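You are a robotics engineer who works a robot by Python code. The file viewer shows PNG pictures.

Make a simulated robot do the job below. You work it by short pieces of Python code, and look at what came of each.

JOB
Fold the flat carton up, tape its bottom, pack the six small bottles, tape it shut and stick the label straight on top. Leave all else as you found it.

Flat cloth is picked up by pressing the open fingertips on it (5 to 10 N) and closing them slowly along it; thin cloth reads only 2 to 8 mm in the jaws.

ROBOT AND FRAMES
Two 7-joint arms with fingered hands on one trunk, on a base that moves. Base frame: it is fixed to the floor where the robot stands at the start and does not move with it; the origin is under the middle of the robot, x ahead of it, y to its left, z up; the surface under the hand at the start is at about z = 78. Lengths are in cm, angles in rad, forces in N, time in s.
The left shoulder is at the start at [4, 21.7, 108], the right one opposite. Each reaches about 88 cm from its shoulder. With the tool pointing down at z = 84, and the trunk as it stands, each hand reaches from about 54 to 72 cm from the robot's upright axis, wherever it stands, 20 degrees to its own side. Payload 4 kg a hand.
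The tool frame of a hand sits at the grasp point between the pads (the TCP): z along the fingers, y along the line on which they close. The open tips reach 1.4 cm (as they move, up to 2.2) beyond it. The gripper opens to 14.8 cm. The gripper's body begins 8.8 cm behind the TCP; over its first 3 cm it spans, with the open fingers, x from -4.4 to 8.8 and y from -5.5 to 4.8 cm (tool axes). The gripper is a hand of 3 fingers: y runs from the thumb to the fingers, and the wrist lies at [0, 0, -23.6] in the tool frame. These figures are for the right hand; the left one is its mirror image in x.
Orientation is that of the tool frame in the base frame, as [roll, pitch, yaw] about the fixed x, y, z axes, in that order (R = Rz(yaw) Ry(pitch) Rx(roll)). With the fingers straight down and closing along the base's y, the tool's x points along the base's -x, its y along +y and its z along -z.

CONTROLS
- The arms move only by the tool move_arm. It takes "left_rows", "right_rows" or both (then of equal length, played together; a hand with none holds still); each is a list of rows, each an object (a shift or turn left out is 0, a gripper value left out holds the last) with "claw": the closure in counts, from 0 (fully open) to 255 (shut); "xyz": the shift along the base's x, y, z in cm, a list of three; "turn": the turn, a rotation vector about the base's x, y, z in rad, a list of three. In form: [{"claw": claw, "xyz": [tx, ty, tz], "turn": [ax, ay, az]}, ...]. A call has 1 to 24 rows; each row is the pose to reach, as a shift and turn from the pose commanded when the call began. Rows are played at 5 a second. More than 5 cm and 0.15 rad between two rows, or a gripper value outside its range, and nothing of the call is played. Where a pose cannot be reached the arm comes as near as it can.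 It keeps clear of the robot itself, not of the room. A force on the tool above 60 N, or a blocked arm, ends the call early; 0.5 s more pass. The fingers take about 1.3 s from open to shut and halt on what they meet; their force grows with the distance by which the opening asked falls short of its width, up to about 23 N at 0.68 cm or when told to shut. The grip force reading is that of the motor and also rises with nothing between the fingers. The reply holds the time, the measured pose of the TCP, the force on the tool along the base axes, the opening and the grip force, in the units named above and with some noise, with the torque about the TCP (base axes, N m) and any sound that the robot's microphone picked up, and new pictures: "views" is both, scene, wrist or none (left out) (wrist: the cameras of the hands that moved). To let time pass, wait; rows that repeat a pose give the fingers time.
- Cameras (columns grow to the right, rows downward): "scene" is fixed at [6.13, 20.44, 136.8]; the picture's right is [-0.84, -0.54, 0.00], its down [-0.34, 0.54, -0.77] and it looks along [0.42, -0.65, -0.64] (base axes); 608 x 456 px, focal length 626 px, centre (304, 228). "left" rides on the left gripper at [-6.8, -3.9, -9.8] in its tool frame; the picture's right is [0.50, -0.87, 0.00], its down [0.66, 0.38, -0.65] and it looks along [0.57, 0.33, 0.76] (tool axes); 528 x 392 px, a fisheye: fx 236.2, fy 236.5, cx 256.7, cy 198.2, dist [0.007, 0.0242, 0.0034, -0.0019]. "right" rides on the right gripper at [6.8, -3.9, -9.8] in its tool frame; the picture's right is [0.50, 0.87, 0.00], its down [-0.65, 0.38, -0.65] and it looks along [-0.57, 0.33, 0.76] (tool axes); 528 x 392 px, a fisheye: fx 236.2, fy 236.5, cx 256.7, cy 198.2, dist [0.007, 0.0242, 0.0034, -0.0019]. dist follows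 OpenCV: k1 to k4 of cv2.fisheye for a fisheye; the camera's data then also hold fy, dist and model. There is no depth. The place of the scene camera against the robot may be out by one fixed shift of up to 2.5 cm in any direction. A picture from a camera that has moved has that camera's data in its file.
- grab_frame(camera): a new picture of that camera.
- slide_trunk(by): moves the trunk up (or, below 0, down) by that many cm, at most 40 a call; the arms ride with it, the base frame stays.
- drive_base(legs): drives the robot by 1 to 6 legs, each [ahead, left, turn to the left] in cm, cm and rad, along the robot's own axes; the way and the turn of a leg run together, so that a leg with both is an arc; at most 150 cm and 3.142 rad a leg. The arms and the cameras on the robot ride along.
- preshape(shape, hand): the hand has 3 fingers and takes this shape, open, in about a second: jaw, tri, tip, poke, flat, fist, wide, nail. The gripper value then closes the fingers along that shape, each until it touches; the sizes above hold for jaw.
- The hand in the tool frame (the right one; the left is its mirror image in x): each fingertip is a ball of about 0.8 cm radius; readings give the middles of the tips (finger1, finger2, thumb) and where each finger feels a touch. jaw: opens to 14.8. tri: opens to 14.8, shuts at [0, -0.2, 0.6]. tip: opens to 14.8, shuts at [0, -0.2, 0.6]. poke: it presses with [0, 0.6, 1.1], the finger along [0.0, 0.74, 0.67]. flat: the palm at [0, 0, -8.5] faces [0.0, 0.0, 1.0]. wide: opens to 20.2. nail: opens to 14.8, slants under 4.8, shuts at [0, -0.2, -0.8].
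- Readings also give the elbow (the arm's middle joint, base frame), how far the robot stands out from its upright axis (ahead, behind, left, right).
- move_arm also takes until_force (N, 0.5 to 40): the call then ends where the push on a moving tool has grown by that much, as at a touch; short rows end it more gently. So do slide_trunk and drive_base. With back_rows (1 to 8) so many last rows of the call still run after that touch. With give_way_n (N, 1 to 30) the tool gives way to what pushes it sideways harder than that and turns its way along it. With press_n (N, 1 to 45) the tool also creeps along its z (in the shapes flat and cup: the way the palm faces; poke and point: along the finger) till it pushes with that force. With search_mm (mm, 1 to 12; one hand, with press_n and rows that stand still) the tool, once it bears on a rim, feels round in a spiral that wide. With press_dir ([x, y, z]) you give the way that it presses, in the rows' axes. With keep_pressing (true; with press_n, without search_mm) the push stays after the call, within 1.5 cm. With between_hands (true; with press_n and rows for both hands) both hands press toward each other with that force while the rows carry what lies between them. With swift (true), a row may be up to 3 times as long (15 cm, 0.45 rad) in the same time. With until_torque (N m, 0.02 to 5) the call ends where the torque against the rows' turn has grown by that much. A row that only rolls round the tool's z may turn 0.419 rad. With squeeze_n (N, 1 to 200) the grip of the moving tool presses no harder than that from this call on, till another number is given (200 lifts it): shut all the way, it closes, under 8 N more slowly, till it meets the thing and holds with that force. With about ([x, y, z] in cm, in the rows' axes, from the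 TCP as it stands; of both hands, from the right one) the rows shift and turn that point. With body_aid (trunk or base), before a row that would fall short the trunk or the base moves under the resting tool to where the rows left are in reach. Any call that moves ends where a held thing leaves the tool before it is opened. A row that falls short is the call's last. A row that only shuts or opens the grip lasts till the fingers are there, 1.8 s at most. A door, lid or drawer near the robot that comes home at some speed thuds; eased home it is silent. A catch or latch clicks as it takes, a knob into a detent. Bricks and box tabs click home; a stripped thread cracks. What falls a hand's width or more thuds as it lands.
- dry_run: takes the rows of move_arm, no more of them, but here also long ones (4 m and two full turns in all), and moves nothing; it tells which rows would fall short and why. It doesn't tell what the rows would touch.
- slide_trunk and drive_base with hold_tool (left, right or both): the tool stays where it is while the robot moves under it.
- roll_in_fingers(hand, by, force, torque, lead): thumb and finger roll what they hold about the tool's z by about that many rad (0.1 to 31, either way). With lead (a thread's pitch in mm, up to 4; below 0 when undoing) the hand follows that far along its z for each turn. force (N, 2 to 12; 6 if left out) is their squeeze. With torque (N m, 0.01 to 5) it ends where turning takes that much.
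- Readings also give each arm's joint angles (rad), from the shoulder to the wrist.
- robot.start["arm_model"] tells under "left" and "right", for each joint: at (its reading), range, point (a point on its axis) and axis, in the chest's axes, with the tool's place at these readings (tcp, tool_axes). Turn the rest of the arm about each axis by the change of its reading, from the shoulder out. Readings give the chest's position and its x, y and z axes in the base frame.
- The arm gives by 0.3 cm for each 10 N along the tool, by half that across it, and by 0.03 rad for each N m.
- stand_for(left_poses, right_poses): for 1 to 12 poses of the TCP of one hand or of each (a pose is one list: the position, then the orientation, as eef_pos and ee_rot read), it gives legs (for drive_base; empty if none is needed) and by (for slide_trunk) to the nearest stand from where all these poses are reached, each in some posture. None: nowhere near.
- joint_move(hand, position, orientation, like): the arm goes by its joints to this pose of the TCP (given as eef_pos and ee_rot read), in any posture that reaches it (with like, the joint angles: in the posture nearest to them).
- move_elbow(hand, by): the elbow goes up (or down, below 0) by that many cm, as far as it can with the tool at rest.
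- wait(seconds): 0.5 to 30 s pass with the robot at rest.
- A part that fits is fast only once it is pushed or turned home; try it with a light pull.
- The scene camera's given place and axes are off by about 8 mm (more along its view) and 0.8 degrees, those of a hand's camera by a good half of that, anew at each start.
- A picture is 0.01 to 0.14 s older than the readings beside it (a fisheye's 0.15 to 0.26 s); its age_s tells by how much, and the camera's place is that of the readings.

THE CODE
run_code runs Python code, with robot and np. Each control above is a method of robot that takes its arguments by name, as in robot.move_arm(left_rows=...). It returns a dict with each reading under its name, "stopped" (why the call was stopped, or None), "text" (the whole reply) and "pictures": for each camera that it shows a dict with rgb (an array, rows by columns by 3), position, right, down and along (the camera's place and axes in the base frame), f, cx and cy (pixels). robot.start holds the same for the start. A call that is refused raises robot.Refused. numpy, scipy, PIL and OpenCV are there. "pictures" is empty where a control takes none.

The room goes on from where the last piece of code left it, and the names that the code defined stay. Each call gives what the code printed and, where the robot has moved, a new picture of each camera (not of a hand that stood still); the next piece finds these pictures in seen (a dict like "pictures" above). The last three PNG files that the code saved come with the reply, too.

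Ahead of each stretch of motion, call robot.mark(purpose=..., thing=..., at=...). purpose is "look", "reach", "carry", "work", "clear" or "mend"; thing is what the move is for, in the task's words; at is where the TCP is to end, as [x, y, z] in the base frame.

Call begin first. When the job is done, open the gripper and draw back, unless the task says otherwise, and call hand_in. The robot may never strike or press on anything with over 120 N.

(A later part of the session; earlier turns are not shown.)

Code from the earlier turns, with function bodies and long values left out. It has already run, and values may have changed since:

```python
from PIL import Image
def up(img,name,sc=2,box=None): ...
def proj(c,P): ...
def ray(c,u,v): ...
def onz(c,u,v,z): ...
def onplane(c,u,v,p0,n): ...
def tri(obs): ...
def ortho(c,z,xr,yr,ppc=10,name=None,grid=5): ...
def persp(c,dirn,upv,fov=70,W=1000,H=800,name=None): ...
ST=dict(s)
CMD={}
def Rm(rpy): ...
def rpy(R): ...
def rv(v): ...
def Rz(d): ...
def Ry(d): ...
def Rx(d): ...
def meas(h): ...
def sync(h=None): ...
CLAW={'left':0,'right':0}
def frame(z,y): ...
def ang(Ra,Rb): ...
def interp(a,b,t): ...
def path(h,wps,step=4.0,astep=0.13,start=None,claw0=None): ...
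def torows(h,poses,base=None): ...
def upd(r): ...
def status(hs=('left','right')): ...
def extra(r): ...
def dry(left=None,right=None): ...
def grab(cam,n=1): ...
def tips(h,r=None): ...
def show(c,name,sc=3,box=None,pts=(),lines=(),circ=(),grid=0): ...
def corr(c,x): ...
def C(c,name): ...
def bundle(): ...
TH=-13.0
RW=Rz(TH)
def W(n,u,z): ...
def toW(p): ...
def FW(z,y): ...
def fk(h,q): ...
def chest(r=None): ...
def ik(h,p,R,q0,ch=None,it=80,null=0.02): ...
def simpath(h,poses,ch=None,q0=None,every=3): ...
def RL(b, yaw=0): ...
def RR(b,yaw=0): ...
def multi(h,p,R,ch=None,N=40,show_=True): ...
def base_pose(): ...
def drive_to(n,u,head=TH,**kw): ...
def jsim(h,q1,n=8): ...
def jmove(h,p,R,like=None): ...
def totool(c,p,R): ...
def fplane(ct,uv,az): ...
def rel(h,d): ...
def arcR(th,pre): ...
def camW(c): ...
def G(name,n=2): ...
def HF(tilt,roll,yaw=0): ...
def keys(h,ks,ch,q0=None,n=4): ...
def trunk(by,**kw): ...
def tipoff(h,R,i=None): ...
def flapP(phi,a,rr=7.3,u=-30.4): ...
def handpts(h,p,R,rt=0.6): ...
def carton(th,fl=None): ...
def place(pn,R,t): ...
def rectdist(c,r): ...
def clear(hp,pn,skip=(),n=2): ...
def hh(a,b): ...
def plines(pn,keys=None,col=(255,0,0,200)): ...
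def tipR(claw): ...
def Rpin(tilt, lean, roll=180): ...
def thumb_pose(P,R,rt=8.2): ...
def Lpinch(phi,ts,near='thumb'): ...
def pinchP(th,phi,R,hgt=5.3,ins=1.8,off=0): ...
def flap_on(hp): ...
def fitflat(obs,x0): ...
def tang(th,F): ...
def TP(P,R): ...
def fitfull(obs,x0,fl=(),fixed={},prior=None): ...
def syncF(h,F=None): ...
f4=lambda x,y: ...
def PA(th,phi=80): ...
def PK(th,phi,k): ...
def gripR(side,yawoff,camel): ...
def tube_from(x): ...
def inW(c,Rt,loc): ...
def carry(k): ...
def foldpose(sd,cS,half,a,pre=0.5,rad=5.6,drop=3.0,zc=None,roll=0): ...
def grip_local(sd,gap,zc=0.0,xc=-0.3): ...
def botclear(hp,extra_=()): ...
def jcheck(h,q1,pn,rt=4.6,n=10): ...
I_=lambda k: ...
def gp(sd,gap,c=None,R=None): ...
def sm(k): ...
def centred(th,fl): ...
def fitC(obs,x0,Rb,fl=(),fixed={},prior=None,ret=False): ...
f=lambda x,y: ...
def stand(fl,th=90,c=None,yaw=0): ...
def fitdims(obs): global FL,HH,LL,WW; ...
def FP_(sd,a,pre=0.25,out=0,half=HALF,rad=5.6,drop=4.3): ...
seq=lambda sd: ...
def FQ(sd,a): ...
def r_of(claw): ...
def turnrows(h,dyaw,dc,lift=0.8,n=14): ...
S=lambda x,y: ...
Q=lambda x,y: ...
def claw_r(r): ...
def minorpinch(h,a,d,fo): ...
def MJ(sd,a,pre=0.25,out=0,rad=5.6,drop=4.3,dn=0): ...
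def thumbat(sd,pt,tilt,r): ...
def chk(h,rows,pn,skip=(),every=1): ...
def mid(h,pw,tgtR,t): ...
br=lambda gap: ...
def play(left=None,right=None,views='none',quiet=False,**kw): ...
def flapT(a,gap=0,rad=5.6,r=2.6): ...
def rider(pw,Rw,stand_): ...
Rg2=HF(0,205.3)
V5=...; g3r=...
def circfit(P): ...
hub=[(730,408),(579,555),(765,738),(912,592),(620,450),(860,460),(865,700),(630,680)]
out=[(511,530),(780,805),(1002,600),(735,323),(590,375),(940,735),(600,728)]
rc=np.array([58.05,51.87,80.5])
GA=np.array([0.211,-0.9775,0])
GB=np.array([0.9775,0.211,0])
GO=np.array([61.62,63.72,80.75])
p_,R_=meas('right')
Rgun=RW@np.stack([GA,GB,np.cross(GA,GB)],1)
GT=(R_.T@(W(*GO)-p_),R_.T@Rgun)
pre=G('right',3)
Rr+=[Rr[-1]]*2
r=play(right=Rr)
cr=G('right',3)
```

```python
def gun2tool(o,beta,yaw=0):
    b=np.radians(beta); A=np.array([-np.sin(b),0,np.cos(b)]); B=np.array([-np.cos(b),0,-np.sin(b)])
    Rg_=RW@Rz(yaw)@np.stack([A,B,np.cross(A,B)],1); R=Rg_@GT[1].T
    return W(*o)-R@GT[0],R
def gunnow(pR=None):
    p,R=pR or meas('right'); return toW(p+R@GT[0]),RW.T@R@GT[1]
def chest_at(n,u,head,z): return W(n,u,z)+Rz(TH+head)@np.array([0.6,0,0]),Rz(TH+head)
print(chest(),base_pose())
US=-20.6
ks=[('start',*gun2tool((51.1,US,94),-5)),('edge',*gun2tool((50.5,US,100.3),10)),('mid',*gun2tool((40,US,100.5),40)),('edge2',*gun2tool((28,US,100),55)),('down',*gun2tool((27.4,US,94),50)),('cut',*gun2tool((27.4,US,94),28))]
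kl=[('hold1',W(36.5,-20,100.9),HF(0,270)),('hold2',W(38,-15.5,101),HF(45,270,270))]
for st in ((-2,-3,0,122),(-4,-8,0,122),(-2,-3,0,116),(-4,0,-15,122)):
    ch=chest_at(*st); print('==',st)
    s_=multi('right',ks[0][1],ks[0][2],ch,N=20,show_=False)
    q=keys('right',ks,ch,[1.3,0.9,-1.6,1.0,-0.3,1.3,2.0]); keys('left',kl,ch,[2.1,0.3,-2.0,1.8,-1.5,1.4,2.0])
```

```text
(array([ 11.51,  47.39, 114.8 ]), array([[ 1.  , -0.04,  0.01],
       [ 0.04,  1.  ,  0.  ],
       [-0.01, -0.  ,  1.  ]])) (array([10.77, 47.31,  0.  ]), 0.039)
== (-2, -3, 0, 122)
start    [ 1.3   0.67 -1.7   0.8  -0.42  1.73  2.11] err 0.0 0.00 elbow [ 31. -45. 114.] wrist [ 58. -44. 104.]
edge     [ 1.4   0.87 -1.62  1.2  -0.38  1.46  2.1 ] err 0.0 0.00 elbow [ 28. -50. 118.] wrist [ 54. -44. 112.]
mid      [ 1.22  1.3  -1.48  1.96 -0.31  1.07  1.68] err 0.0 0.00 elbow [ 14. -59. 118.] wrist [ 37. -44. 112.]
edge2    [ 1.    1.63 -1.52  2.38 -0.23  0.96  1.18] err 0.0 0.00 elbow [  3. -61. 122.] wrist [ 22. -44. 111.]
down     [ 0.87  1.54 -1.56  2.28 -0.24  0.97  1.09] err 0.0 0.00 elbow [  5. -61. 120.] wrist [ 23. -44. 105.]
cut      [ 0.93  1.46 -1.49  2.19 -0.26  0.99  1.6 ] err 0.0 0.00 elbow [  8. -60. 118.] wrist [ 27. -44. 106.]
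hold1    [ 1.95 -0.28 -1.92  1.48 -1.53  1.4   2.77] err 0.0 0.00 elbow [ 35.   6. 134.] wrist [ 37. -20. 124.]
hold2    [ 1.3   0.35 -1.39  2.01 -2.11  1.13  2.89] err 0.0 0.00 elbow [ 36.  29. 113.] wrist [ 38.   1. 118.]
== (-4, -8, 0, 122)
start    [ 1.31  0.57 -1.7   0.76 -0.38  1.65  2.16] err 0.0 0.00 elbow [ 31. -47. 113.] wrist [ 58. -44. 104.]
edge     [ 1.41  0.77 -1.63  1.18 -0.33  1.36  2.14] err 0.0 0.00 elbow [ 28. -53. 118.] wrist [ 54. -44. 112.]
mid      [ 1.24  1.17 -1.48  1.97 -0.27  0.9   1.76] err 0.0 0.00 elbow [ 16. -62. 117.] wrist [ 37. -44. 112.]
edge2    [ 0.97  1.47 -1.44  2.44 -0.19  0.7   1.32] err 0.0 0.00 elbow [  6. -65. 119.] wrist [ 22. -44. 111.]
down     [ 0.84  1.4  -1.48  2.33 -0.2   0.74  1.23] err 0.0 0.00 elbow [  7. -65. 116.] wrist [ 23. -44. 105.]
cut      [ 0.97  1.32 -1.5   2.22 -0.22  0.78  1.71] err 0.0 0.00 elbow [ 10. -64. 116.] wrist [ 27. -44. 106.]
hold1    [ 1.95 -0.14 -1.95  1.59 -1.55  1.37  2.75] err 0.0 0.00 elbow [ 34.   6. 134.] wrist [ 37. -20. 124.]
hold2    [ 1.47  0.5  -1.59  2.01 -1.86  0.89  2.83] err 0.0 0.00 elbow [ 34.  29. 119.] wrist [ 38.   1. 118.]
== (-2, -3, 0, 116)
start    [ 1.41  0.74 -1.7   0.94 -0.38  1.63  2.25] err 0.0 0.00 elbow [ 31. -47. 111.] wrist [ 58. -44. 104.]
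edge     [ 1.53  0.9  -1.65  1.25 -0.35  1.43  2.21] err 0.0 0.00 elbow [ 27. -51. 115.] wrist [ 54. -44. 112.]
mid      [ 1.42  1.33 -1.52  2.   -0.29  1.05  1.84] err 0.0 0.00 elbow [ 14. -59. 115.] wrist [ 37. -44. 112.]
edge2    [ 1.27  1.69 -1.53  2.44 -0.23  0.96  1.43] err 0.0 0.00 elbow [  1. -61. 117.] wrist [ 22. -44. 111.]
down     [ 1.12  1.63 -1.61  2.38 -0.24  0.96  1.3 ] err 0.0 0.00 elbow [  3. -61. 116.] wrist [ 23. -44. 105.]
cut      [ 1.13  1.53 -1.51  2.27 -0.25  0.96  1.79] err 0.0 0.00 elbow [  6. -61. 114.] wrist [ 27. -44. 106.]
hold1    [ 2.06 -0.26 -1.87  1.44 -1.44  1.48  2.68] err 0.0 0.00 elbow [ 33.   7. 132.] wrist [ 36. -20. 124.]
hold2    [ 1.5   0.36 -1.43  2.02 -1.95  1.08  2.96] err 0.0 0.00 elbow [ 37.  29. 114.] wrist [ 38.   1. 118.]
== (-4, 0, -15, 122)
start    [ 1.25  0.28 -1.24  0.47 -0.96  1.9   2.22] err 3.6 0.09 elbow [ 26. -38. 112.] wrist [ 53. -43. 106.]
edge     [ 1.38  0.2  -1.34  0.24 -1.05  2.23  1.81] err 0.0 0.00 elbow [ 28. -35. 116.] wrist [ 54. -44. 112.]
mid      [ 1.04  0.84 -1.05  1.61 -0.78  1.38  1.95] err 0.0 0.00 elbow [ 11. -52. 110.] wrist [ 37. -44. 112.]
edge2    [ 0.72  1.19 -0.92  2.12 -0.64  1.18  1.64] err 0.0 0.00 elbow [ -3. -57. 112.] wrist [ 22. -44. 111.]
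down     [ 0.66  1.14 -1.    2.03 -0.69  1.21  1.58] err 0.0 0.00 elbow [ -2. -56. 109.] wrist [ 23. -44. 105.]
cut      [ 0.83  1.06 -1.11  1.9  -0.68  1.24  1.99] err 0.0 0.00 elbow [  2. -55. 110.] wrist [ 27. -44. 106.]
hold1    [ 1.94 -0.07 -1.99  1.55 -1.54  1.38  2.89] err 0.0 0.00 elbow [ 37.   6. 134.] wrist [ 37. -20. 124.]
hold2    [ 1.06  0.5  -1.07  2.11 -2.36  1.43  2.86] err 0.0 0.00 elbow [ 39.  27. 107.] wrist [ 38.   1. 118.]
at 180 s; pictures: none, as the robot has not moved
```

```python
ks=[('start',*gun2tool((51.1,US,94),0)),('edge',*gun2tool((50.5,US,100.3),-5)),('top',*gun2tool((46,US,100.5),-10)),('mid',*gun2tool((38,US,100.5),30)),('edge2',*gun2tool((27.6,US,99.5),60)),('down',*gun2tool((27.4,US,94),58)),('cut',*gun2tool((27.4,US,94),28))]
kl=[('hold0',W(35.5,-20,106),HF(0,90)),('hold1',W(35.5,-20,100.9),HF(0,90)),('hold2',W(38,-15.0,101),HF(45,90,270))]
for st in ((-4,-2,0,115),(-4.5,-3.5,0,120),(-6,-3,8,115),(-4,0,0,115)):
    ch=chest_at(*st); print('==',st)
    q=keys('right',ks,ch,[1.3,0.9,-1.6,1.0,-0.3,1.3,2.0]); keys('left',kl,ch,[2.1,0.3,-2.0,1.8,-1.5,1.4,-1.0])
```

```text
== (-4, -2, 0, 115)
start    [ 1.43  0.71 -1.69  0.85 -0.43  1.72  2.16] err 0.0 0.00 elbow [ 30. -45. 111.] wrist [ 57. -44. 105.]
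edge     [ 1.54  0.73 -1.71  0.88 -0.41  1.69  2.35] err 0.0 0.00 elbow [ 29. -46. 114.] wrist [ 57. -44. 111.]
top      [ 1.58  0.86 -1.78  1.15 -0.3   1.53  2.46] err 0.0 0.00 elbow [ 26. -49. 115.] wrist [ 54. -44. 110.]
mid      [ 1.54  1.29 -1.62  1.9  -0.28  1.12  2.  ] err 0.0 0.00 elbow [ 13. -58. 115.] wrist [ 38. -44. 113.]
edge2    [ 1.35  1.7  -1.6   2.4  -0.26  1.01  1.35] err 0.0 0.00 elbow [ -1. -60. 115.] wrist [ 21. -44. 110.]
down     [ 1.2   1.64 -1.67  2.35 -0.26  1.01  1.17] err 0.0 0.00 elbow [  1. -60. 115.] wrist [ 21. -44. 105.]
cut      [ 1.22  1.51 -1.54  2.2  -0.26  1.02  1.83] err 0.0 0.00 elbow [  5. -60. 114.] wrist [ 27. -44. 106.]
hold0    [ 2.15 -0.28 -1.83  1.29 -1.39  1.64 -0.63] err 0.0 0.00 elbow [ 29.   7. 133.] wrist [ 35. -20. 130.]
hold1    [ 2.   -0.27 -1.79  1.36 -1.57  1.62 -0.53] err 0.0 0.00 elbow [ 32.   7. 129.] wrist [ 35. -20. 124.]
hold2    [ 1.62  0.35 -1.55  1.94 -1.78  0.94 -0.22] err 0.0 0.00 elbow [ 36.  29. 117.] wrist [ 38.   2. 118.]
== (-4.5, -3.5, 0, 120)
start    [ 1.34  0.63 -1.69  0.74 -0.45  1.76  2.07] err 0.0 0.00 elbow [ 30. -44. 113.] wrist [ 57. -44. 105.]
edge     [ 1.44  0.68 -1.69  0.83 -0.42  1.69  2.28] err 0.0 0.00 elbow [ 30. -45. 116.] wrist [ 57. -44. 111.]
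top      [ 1.46  0.81 -1.73  1.11 -0.32  1.51  2.39] err 0.0 0.00 elbow [ 27. -49. 117.] wrist [ 54. -44. 110.]
mid      [ 1.37  1.25 -1.57  1.89 -0.28  1.08  1.9 ] err 0.0 0.00 elbow [ 14. -59. 117.] wrist [ 38. -44. 113.]
edge2    [ 1.1   1.61 -1.55  2.38 -0.23  0.93  1.16] err 0.0 0.00 elbow [  1. -62. 119.] wrist [ 21. -44. 110.]
down     [ 0.96  1.53 -1.59  2.29 -0.23  0.95  1.01] err 0.0 0.00 elbow [  3. -61. 118.] wrist [ 21. -44. 105.]
cut      [ 1.05  1.42 -1.52  2.16 -0.26  0.97  1.7 ] err 0.0 0.00 elbow [  7. -61. 116.] wrist [ 27. -44. 106.]
hold0    [ 2.06 -0.24 -1.87  1.4  -1.45  1.53 -0.53] err 0.0 0.00 elbow [ 31.   7. 136.] wrist [ 35. -20. 130.]
hold1    [ 1.91 -0.24 -1.83  1.44 -1.64  1.54 -0.45] err 0.0 0.00 elbow [ 33.   7. 131.] wrist [ 35. -20. 124.]
hold2    [ 1.53  0.39 -1.6   1.94 -1.84  0.89 -0.25] err 0.0 0.00 elbow [ 35.  29. 119.] wrist [ 38.   2. 118.]
== (-6, -3, 8, 115)
start    [ 1.42  0.89 -1.68  0.93 -0.39  1.66  2.18] err 0.0 0.00 elbow [ 30. -46. 111.] wrist [ 57. -44. 105.]
edge     [ 1.54  0.9  -1.71  0.97 -0.38  1.63  2.37] err 0.0 0.00 elbow [ 30. -47. 114.] wrist [ 57. -44. 111.]
top      [ 1.58  1.02 -1.77  1.21 -0.29  1.48  2.47] err 0.0 0.00 elbow [ 27. -50. 115.] wrist [ 54. -44. 110.]
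mid      [ 1.54  1.45 -1.62  1.94 -0.27  1.1   2.  ] err 0.0 0.00 elbow [ 13. -58. 115.] wrist [ 38. -44. 113.]
edge2    [ 1.41  1.85 -1.69  2.43 -0.25  1.    1.32] err 0.0 0.00 elbow [ -1. -60. 116.] wrist [ 21. -44. 110.]
down     [ 1.28  1.79 -1.79  2.38 -0.22  1.    1.1 ] err 0.0 0.00 elbow [  1. -60. 116.] wrist [ 21. -44. 105.]
cut      [ 1.19  1.66 -1.56  2.23 -0.19  1.01  1.74] err 0.0 0.00 elbow [  6. -60. 115.] wrist [ 27. -44. 106.]
hold0    [ 2.01 -0.38 -1.64  1.1  -1.7   1.88 -0.83] err 1.1 0.02 elbow [ 27.   7. 129.] wrist [ 36. -19. 130.]
hold1    [ 1.89 -0.38 -1.65  1.17 -1.78  1.82 -0.74] err 0.7 0.01 elbow [ 28.   7. 125.] wrist [ 36. -19. 125.]
hold2    [ 1.47  0.18 -1.36  1.74 -1.82  1.18 -0.51] err 0.0 0.00 elbow [ 31.  28. 112.] wrist [ 38.   2. 118.]
== (-4, 0, 0, 115)
start    [ 1.43  0.71 -1.69  0.77 -0.47  1.82  2.12] err 0.0 0.00 elbow [ 30. -43. 111.] wrist [ 57. -44. 105.]
edge     [ 1.53  0.73 -1.7   0.81 -0.46  1.79  2.32] err 0.0 0.00 elbow [ 29. -44. 114.] wrist [ 57. -44. 111.]
top      [ 1.56  0.87 -1.75  1.09 -0.35  1.61  2.44] err 0.0 0.00 elbow [ 26. -47. 115.] wrist [ 54. -44. 110.]
mid      [ 1.52  1.32 -1.6   1.86 -0.31  1.2   1.98] err 0.0 0.00 elbow [ 12. -56. 115.] wrist [ 38. -44. 113.]
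edge2    [ 1.35  1.73 -1.6   2.35 -0.29  1.11  1.32] err 0.0 0.00 elbow [ -3. -58. 116.] wrist [ 21. -44. 110.]
down     [ 1.21  1.67 -1.67  2.3  -0.3   1.11  1.15] err 0.0 0.00 elbow [ -1. -58. 115.] wrist [ 21. -44. 105.]
cut      [ 1.2   1.54 -1.52  2.15 -0.29  1.12  1.8 ] err 0.0 0.00 elbow [  4. -58. 114.] wrist [ 27. -44. 106.]
hold0    [ 2.15 -0.34 -1.83  1.2  -1.39  1.67 -0.67] err 0.0 0.00 elbow [ 29.   7. 133.] wrist [ 35. -20. 130.]
hold1    [ 1.99 -0.33 -1.78  1.27 -1.58  1.66 -0.56] err 0.0 0.00 elbow [ 31.   7. 128.] wrist [ 35. -20. 124.]
hold2    [ 1.61  0.29 -1.54  1.9  -1.81  0.96 -0.2 ] err 0.0 0.00 elbow [ 36.  30. 117.] wrist [ 38.   2. 118.]
at 180 s; pictures: none, as the robot has not moved
```

```python
BT=(-4.,-3.,0.)
pT,RT=gun2tool((47,US,110),0)
pRt,RRt=rider(toW(pT),RT,BT); print(toW(pRt))
pLt,RLt=rider((35.5,-6,111),HF(0,90),BT); print(toW(pLt))
def swing(h,p1,R1,n,lift=0,sign=None,ease=(0,1),pe=1.0):
    """tilt the tool z along a great circle while rolling about it; sign picks the way of the roll"""
    p0,R0=CMD[h]; z0,z1=R0[:,2],R1[:,2]; ax=np.cross(z0,z1); s=np.linalg.norm(ax); an=np.arctan2(s,z0@z1); ax=ax/s if s>1e-6 else np.array([1.,0,0])
    D=(rv(ax*an)@R0).T@R1; ro=np.arctan2(D[1,0],D[0,0])
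    if sign and ro*sign<0: ro+=sign*2*np.pi
    out=[]
    for i in range(1,n+1):
        t=i/n; tt=np.clip((t-ease[0])/(ease[1]-ease[0]),0,1)
        p=p0+(p1-p0)*t; p[2]=p0[2]+(p1[2]-p0[2])*(1-(1-t)**pe)+lift*np.sin(np.pi*t)
        out.append((p,rv(ax*an*tt)@R0@rv([0,0,ro*t]),CLAW[h]))
    print('tilt %.0f roll %.0f'%(np.degrees(an),np.degrees(ro))); return out
Rr=swing('right',pRt,RRt,24,sign=1,pe=2.0)
Lr=path('left',[(pLt,RLt,claw_r(6.6),12)])
def gunpts(pR):
    o,Rg_=gunnow(pR[:2]); P=[((0,0,0),2.9,'roller'),((10.9,-6,0),6.1,'roll')]+[((a,-3.3,0),1.9,'handle') for a in (18,21,24,27,28.5)]
    return [(o+Rg_@np.array(c),r,n) for c,r,n in P]
for i in range(0,24,3):
    gp_=gunpts(Rr[i]); print(i,toW(Rr[i][0]).round(0),'roller',gp_[0][0].round(0),'hend',gp_[-1][0].round(0),hh(gp_,handpts('left',*Lr[min(i,len(Lr)-1)][:2],6.6)))
simpath('right',Rr,every=4); d=dry(Lr,Rr)
```

```text
[ 59.42  46.37 120.86]
[ 38.75  56.01 111.  ]
tilt 90 roll 164
0 [57. 52. 91.] roller [64. 62. 91.] hend [57. 34. 89.] (21.7, 'roll', 'th2')
3 [57. 51. 98.] roller [67. 57. 99.] hend [51. 35. 94.] (15.5, 'roll', 'th2')
6 [ 57.  50. 104.] roller [ 69.  53. 104.] hend [ 45.  38. 100.] (11.5, 'roll', 'th2')
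9 [ 58.  50. 110.] roller [ 70.  49. 107.] hend [ 42.  42. 107.] (8.2, 'handle', 'th2')
12 [ 58.  49. 114.] roller [ 68.  46. 108.] hend [ 41.  46. 115.] (1.3, 'handle', 'th0')
15 [ 58.  48. 117.] roller [ 65.  44. 108.] hend [ 42.  48. 124.] (2.0, 'handle', 'palm')
18 [ 59.  48. 119.] roller [ 61.  44. 108.] hend [ 46.  49. 132.] (3.3, 'handle', 'body')
21 [ 59.  47. 121.] roller [ 56.  45. 109.] hend [ 52.  47. 137.] (6.2, 'roll', 'cam')
0 q [ 1.83  0.41 -2.03  1.48 -1.65  1.41  0.73] err 0.0 0.00 elbowW [ 45.  26. 122.] wristW [ 57.  50. 114.]
4 q [ 1.84  0.59 -1.79  1.47 -1.57  1.53  1.03] err 0.0 0.00 elbowW [ 44.  20. 123.] wristW [ 59.  43. 123.]
8 q [ 1.84  0.7  -1.62  1.39 -1.42  1.6   1.35] err 0.0 0.00 elbowW [ 43.  16. 123.] wristW [ 61.  37. 128.]
12 q [ 1.81  0.76 -1.5   1.3  -1.24  1.61  1.72] err 0.0 0.00 elbowW [ 42.  14. 122.] wristW [ 63.  32. 129.]
16 q [ 1.75  0.81 -1.43  1.24 -1.02  1.58  2.1 ] err 0.0 0.00 elbowW [ 42.  12. 120.] wristW [ 64.  28. 128.]
20 q [ 1.69  0.86 -1.44  1.22 -0.72  1.5   2.44] err 0.0 0.00 elbowW [ 41.  11. 119.] wristW [ 65.  25. 125.]
23 q [ 1.68  0.88 -1.56  1.22 -0.42  1.45  2.61] err 0.0 0.00 elbowW [ 41.  10. 118.] wristW [ 65.  24. 121.]
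every row is in reach
left fingertips at the last pose, as now bent (base frame): [[55.5, 49.1, 110.5], [44.9, 48.7, 110.5], [50.5, 39.6, 110.5]]
right fingertips at the last pose, as now bent (base frame): [[70.0, 32.4, 126.5], [72.0, 32.5, 116.8], [62.6, 32.2, 119.5]]
at 180 s; pictures: scene
```

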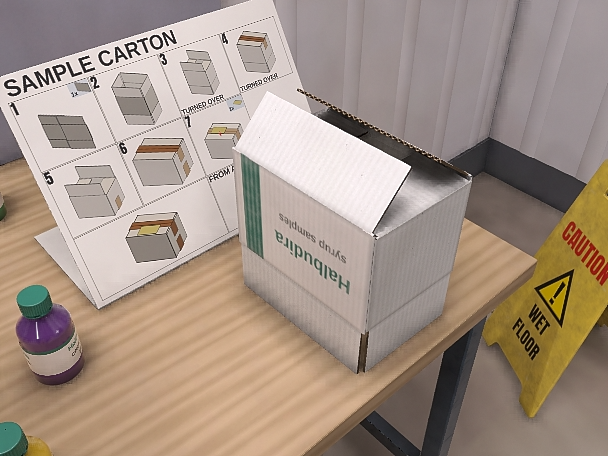

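```python
r=play(right=Rr,quiet=True); status(); print(r['right_fingertips'])
if not r['stopped'] and 'out of reach' not in r['text']:
    cr=G('right',3); Image.fromarray(np.concatenate([pre['rgb'],cr['rgb']],1)).resize((1584,588)).save('a.png')
```

```text
left p [ 56.14  63.03 111.28] z [-0. -0. -1.] y [-0.03  1.   -0.  ] F [-0.1, -0.3, 0.1] T [-0.01, -0.01, 0.01] gap 10.62 gf 0.0 q [2.37, 0.48, -2.1, 1.74, -1.4, 1.669, -1.075] err 0.20 0.002
right p [ 68.53  31.65 120.99] z [-0.03  1.    0.  ] y [0.97 0.03 0.22] F [0.2, -0.1, -3.7] T [-0.01, -0.03, 0.0] gap 9.95 gf 22.9 q [1.777, 0.887, -1.735, 1.244, -0.3, 1.436, 2.541] err 0.29 0.002
[[5.1, 2.88, 0.57], [-4.78, 2.7, 0.64], [0.0, -5.85, 0.57]]
at 186 s; pictures: scene, right, a.png
```

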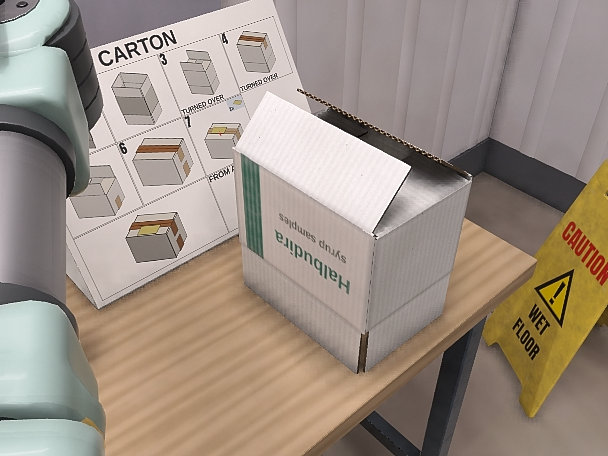

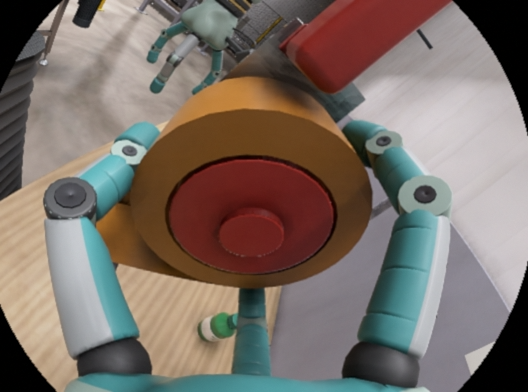

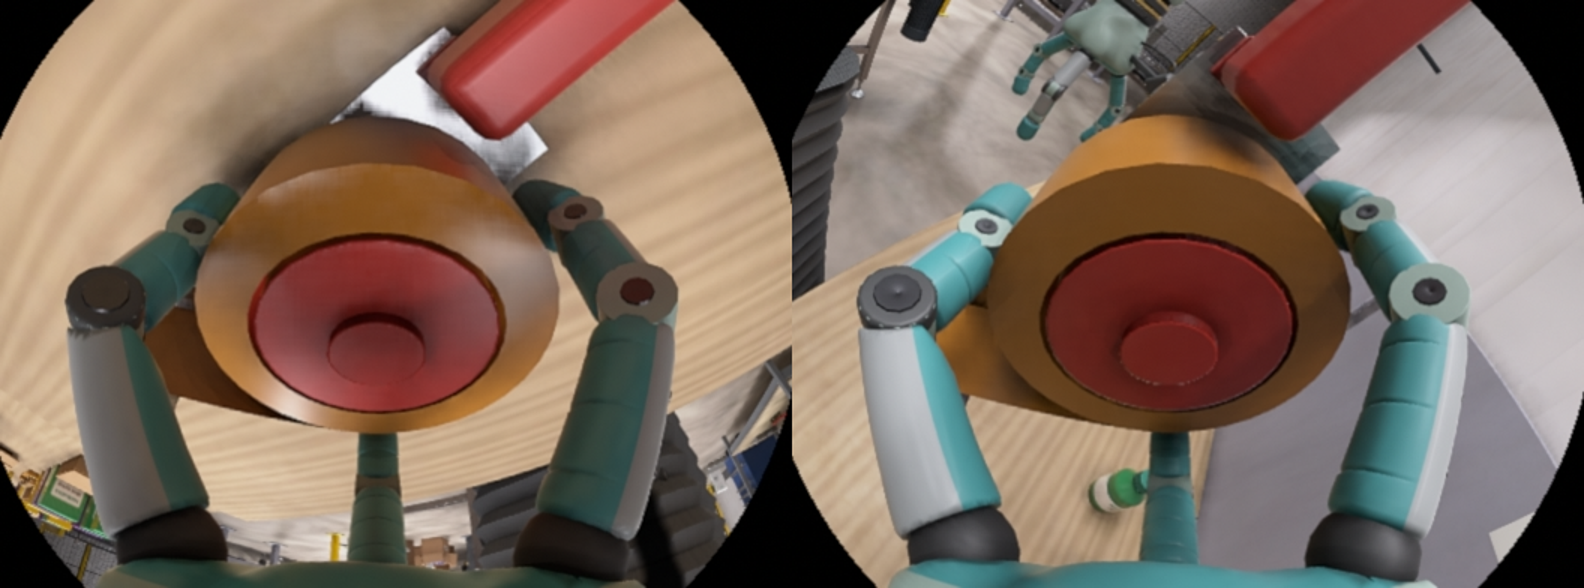

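```python
cs=G('scene',4); sC=cs
show(cs,'s.png',sc=4,box=(215,75,490,390),grid=20)
drive_to(BT[0],BT[1],TH+BT[2]); status()
cs=G('scene',3); o,Rg_=gunnow()
def gunlines(o,Rg_):
    L=[]; t=np.linspace(0,2*np.pi,17)
    for c,r,zs in (((0,0),1.18,(-2.5,2.5)),((10.93,-5.96),5.47,(-2.4,2.4))):
        for z in zs:
            P=[o+Rg_@np.array([c[0]+r*np.cos(a),c[1]+r*np.sin(a),z]) for a in t]; L+=[(P[i],P[i+1]) for i in range(16)]
    L.append((o+Rg_@[1.39,-2.51,-2.5],o+Rg_@[1.39,-2.51,2.5],(0,0,255,255)))
    return L
show(cs,'a.png',sc=2,lines=gunlines(o,Rg_))
```

```text
> right_touch: [[4.69, 2.73, 0.62], [-4.37, 2.46, 0.59], [0.09, -5.52, 0.68]]
base W [-4.21 -2.93  0.  ] -13.80828286265284 None
left p [ 43.     0.66 111.25] z [-0. -0. -1.] y [ 0.24  0.97 -0.  ] F [-0.1, -0.1, -0.2] T [0.04, 0.0, 0.0] gap 10.62 gf 0.0 q [2.37, 0.48, -2.1, 1.74, -1.4, 1.669, -1.073] err 0.00 0.000
right p [ 46.04 -32.78 120.91] z [0.25 0.97 0.01] y [ 0.94 -0.24  0.22] F [-0.3, -0.8, -4.7] T [-0.03, -0.01, 0.0] gap 9.95 gf 23.2 q [1.775, 0.887, -1.733, 1.246, -0.3, 1.436, 2.539] err 0.00 0.000
at 190 s; pictures: scene, right, left, s.png, a.png
```

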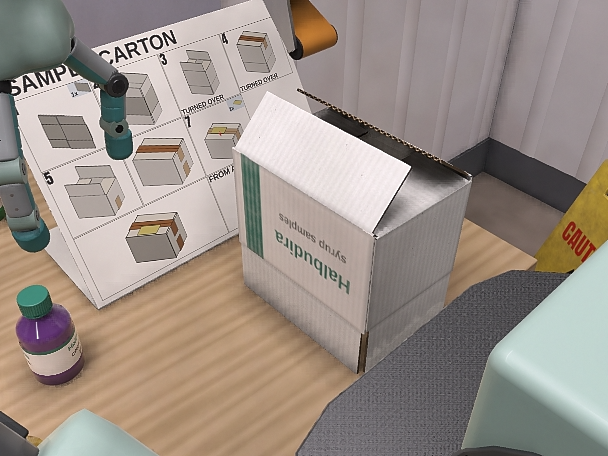

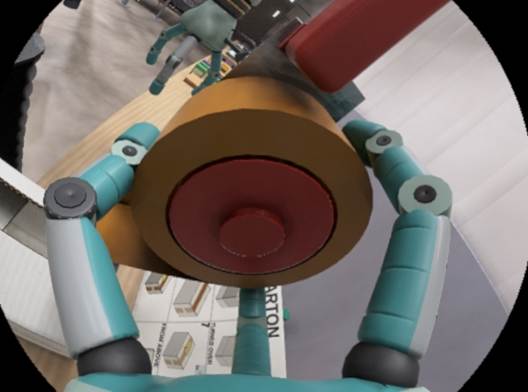

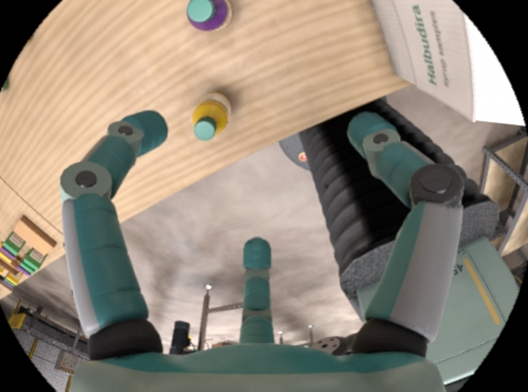

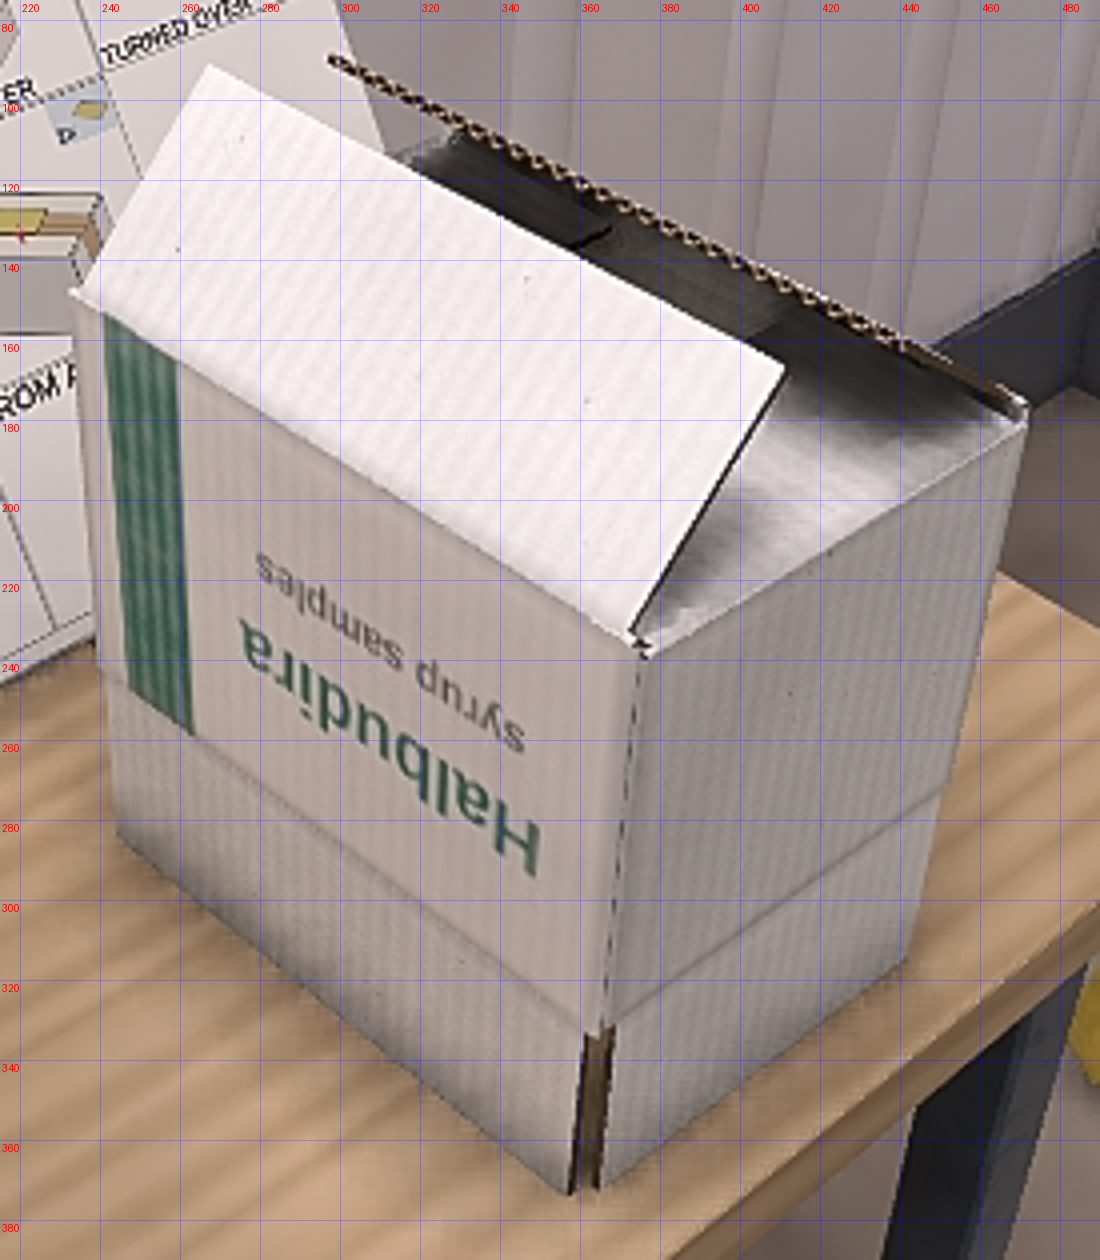

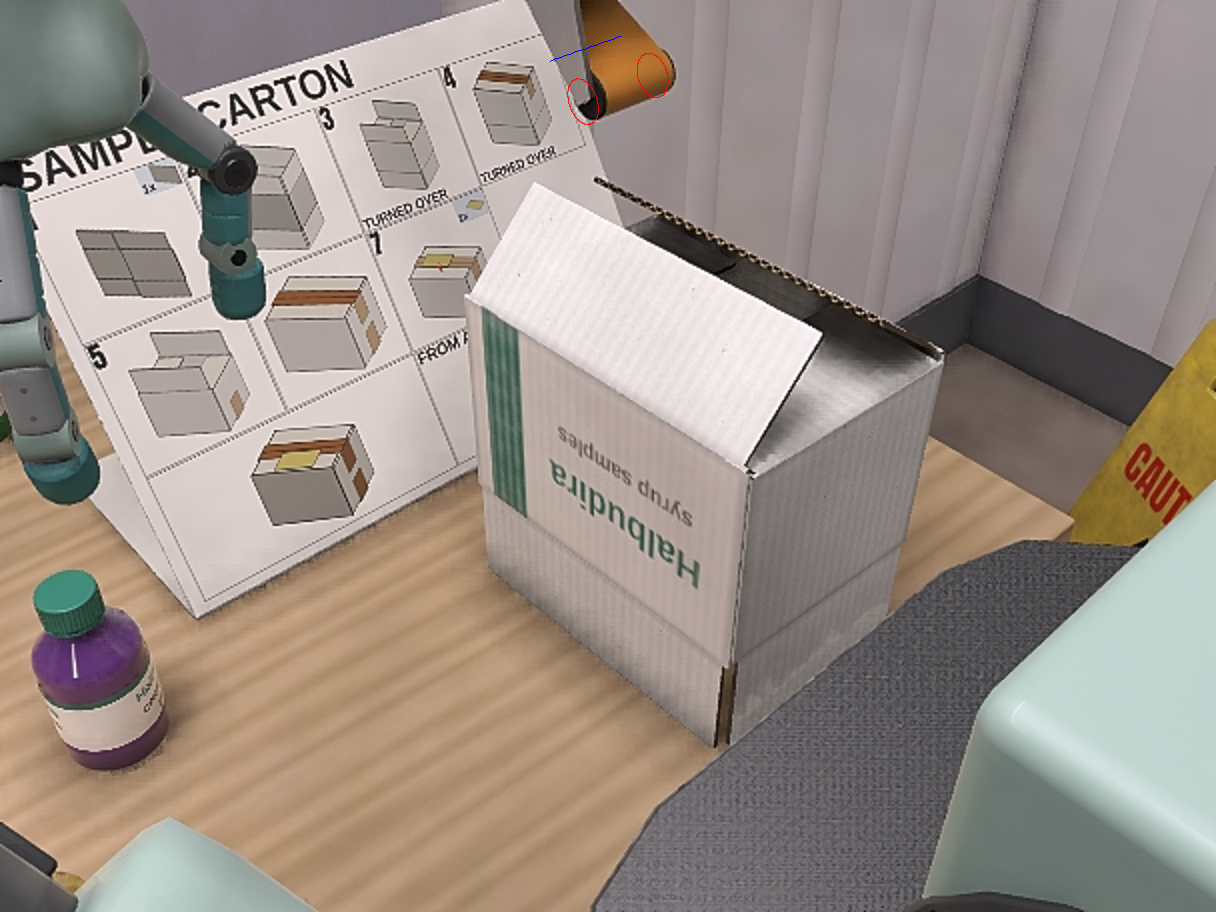

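```python
S=lambda x,y:(215+x/4,75+y/4)
obs=[(sC,'bT',3,*S(209,65)),(sC,'bT',2,*S(787,369)),(sC,'bT',1,*S(633,634)),(sC,'bT',0,*S(82,291)),(sC,'bG',2,*S(329,58)),(sC,'G',0,*S(1026,403)),(sC,'tT',2,*S(571,1194)),(sC,'tL',3,*S(598,1188)),(sC,'tL',2,*S(906,960)),(sC,'tT',3,*S(118,835)),(sC,'tT',1,*S(588,1035)),(sC,'tL',0,*S(610,1027)),(sC,'T',1,*S(642,641))]
x,pn=fitC(obs,[39.4,-20.2,92.17,0,0,90,88,-40,-50],Ry(90),fl=('bT','bG'),fixed={'bL':-90,'bR':-90},prior=lambda x,pn:[(x[2]-92.25)*20,x[3]*10,x[4]*10])
for k in 'GRTL': print(k,pn[k].round(2).tolist())
XS=x.copy(); PN=pn
print(gunnow())
show(cs,'a.png',sc=10,box=(260,0,360,75),lines=gunlines(o,Rg_),grid=10)
```

```text
[ 39.3  -20.69  92.24   0.02  -0.04  89.6   87.7  -43.24 -53.69] res [-0.3 -0.4  1.1 -0.4 -0.5  0.8 -0.6  0.3 -0.3 -0.1  0.8  0.5  1.1  1.1 -2.1  1.1  0.3 -2.4  0.6 -0.7  1.  -1.  -0.7 -0.7 -0.6  0.4 -0.3  0.2 -0.4]
G [[28.43, -28.01, 99.16], [49.48, -28.16, 99.15], [49.47, -28.15, 85.3], [28.43, -28.01, 85.31]]
R [[49.48, -28.16, 98.85], [50.18, -13.38, 98.86], [50.17, -13.37, 85.61], [49.47, -28.15, 85.6]]
T [[50.18, -13.38, 99.16], [29.13, -13.23, 99.17], [29.12, -13.22, 85.32], [50.17, -13.37, 85.31]]
L [[29.13, -13.23, 98.87], [28.43, -28.01, 98.86], [28.43, -28.01, 85.61], [29.12, -13.22, 85.62]]
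(array([ 46.32, -21.32, 110.05]), array([[ 0.  , -1.  , -0.01],
       [-0.  ,  0.01, -1.  ],
       [ 1.  ,  0.  , -0.  ]]))
at 190 s; pictures: a.png
```

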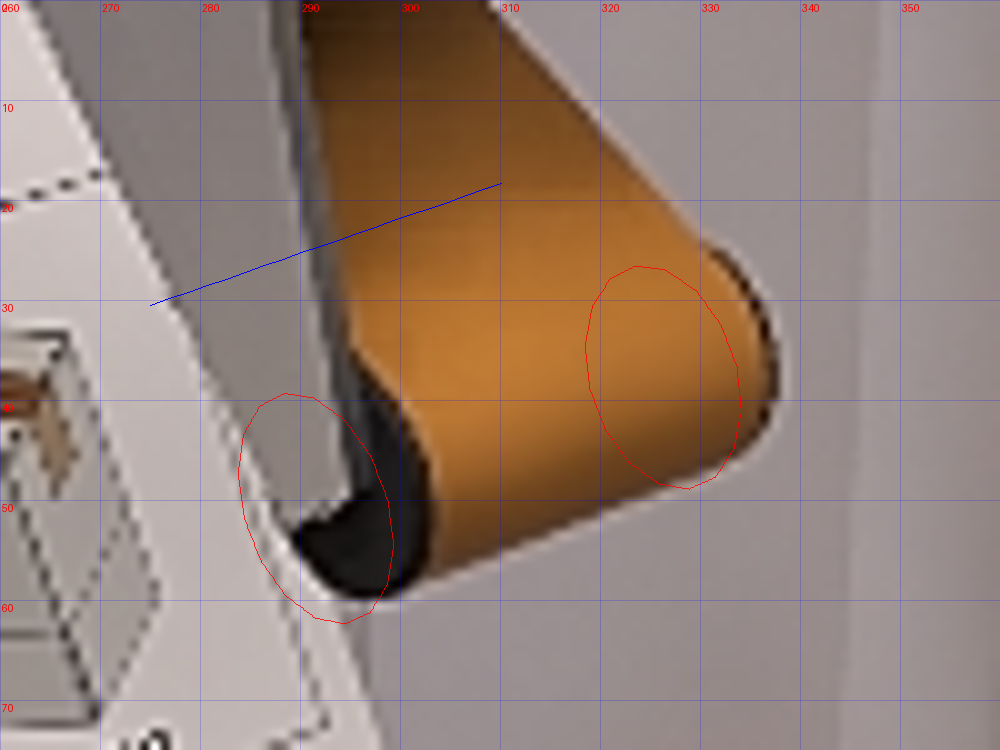

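```python
GT=(GT[0]+GT[1]@np.array([0,0,0.4]),GT[1])
NF,NN,ZT=49.83+0.15,28.78-0.15,99.16+0.15
def us(n): return -20.62+(n-28.78)*(-0.15/21.05)
def close2(a,rad=4.9,gap=0,n=34.8,dz=0):
    A=np.radians(a); w=7.39-rad*np.sin(A)+(1.05+gap)*np.cos(A); z=ZT-0.15+rad*np.cos(A)+(1.05+gap)*np.sin(A); r=2*w/1.5
    return (W(n,us(n)+w-r/2,z+0.6+dz),HF(0,90),claw_r(r))
def GP(n,z,beta): return (*gun2tool((n,us(n),z),beta),255)
sync()
Lr=path('left',[(W(36,-12,109.5),HF(0,90),close2(43,gap=1)[2],6),(close2(43,5.3,1.2)[0]+[0,0,2.2],None,None,2),(*close2(43,5.3,0.8),2)])
Lr+=[close2(a,5.3-0.4*(a-43)/47) for a in (43,50,57,64,71,78,84,89,92,94)]; Lr+=[Lr[-1]]*2
Rr=path('right',[(*GP(52.8,108,0),5),(*GP(52.8,94.3,0),8)])
for i in (6,7,8,9): print(i,clear(handpts('left',Lr[i][0],Lr[i][1],r_of(Lr[i][2])),PN))
def board(hp): return min((round(float((58.2+(c[2]-78)*np.tan(np.radians(25))-c[0])*np.cos(np.radians(25))-r),1),nm) for c,r,nm in hp)
RH=lambda k: handpts('right',k[0],k[1],5.8)+gunpts(k)
print('board',board(RH(Rr[-1])),'hands',min(hh(handpts('left',a[0],a[1],r_of(a[2])),RH(b)) for a,b in zip(Lr,Rr+[Rr[-1]]*20)))
for k in (GP(51.1,94,0),GP(51.1,99.3,0),GP(50,100.5,-5),GP(47,100.5,-12),GP(45.5,100.5,-15)): print(hh(handpts('left',Lr[-1][0],Lr[-1][1],3.3),RH(k)),board(RH(k)))
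d=dry(Lr,Rr); print(len(Lr))
```

```text
6 [(3.3, 'th2', 'bG'), (4.6, 'th2', 'bT')]
7 [(2.8, 'fa2', 'bT'), (4.0, 'th2', 'bG')]
8 [(1.8, 'fa2', 'bT'), (2.8, 'th2', 'bG')]
9 [(0.8, 'fa2', 'bT'), (1.7, 'th2', 'bG')]
board (4.4, 'fb0') hands (8.5, 'cam', 'roll')
(7.8, 'cam', 'cam') (5.8, 'fb0')
(6.4, 'cam', 'th1') (8.1, 'fb0')
(6.0, 'cam', 'th0') (8.7, 'fb0')
(4.2, 'cam', 'th0') (10.2, 'roll')
(3.2, 'cam', 'th0') (10.9, 'roll')
every row is in reach
left fingertips at the last pose, as now bent (base frame): [[35.3, -25.2, 99.9], [24.9, -22.8, 99.9], [28.0, -33.1, 99.9]]
right fingertips at the last pose, as now bent (base frame): [[54.3, -32.9, 110.7], [56.3, -33.4, 101.0], [47.1, -31.2, 103.8]]
22
at 190 s; pictures: scene
```

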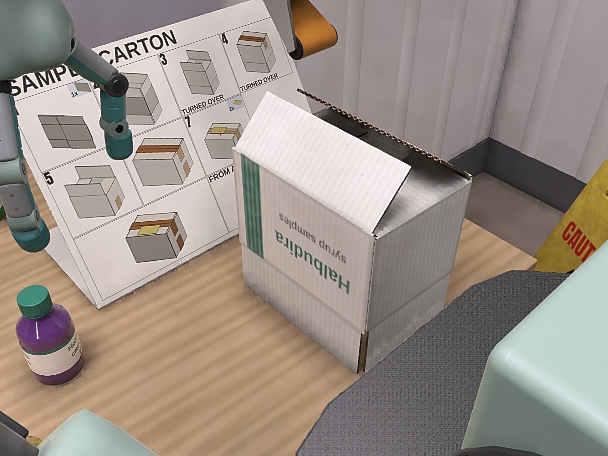

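```python
def close2(a,rad=4.9,gap=0,n=34.8,dz=0,asym=0):
    A=np.radians(a); w=7.39-rad*np.sin(A)+(1.05+gap)*np.cos(A); z=ZT-0.15+rad*np.cos(A)+(1.05+gap)*np.sin(A); r=(2*w-asym*max(0,(90-a)/47))/1.5
    return (W(n,us(n)+w-r/2,z+0.6+dz),HF(0,90),claw_r(r))
k0=close2(43,5.3,0.8,asym=0.9)
Lr=path('left',[(W(36,-12,109.5),HF(0,90),k0[2],6),(k0[0]+[0,0,2.5],None,None,2),(*k0,2)])
Lr+=[close2(a,5.3-0.4*(a-43)/47,asym=1.1) for a in (43,50,57,64,71,78,84,89,92,94)]; Lr+=[Lr[-1]]*2
for i in (7,8,9,10): print(i,clear(handpts('left',Lr[i][0],Lr[i][1],r_of(Lr[i][2])),PN))
robot.mark(purpose='work',thing='hold the bottom flaps shut and bring the tape gun to the far wall',at=[float(x) for x in Rr[-1][0]])
play(left=Lr,right=Rr)
cl=G('left',3); cr=G('right',3)
show(cl,'l.png',sc=2.4,grid=40); show(cr,'r.png',sc=2.4,grid=40)
```

```text
7 [(2.5, 'fa2', 'bT'), (3.2, 'th2', 'bG')]
8 [(1.6, 'fa2', 'bT'), (2.2, 'th2', 'bG')]
9 [(0.7, 'fa2', 'bT'), (1.2, 'th2', 'bG')]
10 [(-0.1, 'fa2', 'bT'), (0.3, 'th2', 'bG')]
   > left_mean force: [0.14, 0.49, 7.72]
   > left_touch: [[-2.55, 1.54, 1.45], [2.29, 1.3, 1.38], [-0.02, -3.05, 1.23]]
   > right_mean force: [0.13, -0.02, -3.96]
   > right_touch: [[4.68, 2.7, 0.59], [-4.37, 2.6, 0.57], [0.15, -5.41, 0.51]]
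   > left joints allow a turn about the tool's z of: [2.443, -2.269]
   > right joints allow a turn about the tool's z of: [1.222, -5.411]
left p [ 29.38 -27.06 100.84] z [-0. -0. -1.] y [ 0.23  0.97 -0.  ] F [-0.5, 0.9, 8.5] T [-0.06, 0.05, -0.03] gap 4.7 gf 0.5 q [2.131, -0.241, -1.918, 1.466, -1.351, 1.431, -0.48] err 0.39 0.003
right p [ 52.55 -32.94 105.2 ] z [0.24 0.97 0.  ] y [ 0.95 -0.23  0.22] F [-0.9, -0.4, -4.4] T [-0.01, -0.01, -0.01] gap 9.94 gf 23.1 q [1.452, 0.611, -1.707, 0.728, -0.429, 1.758, 2.159] err 0.27 0.005
at 195 s; pictures: scene, right, left, l.png, r.png
```

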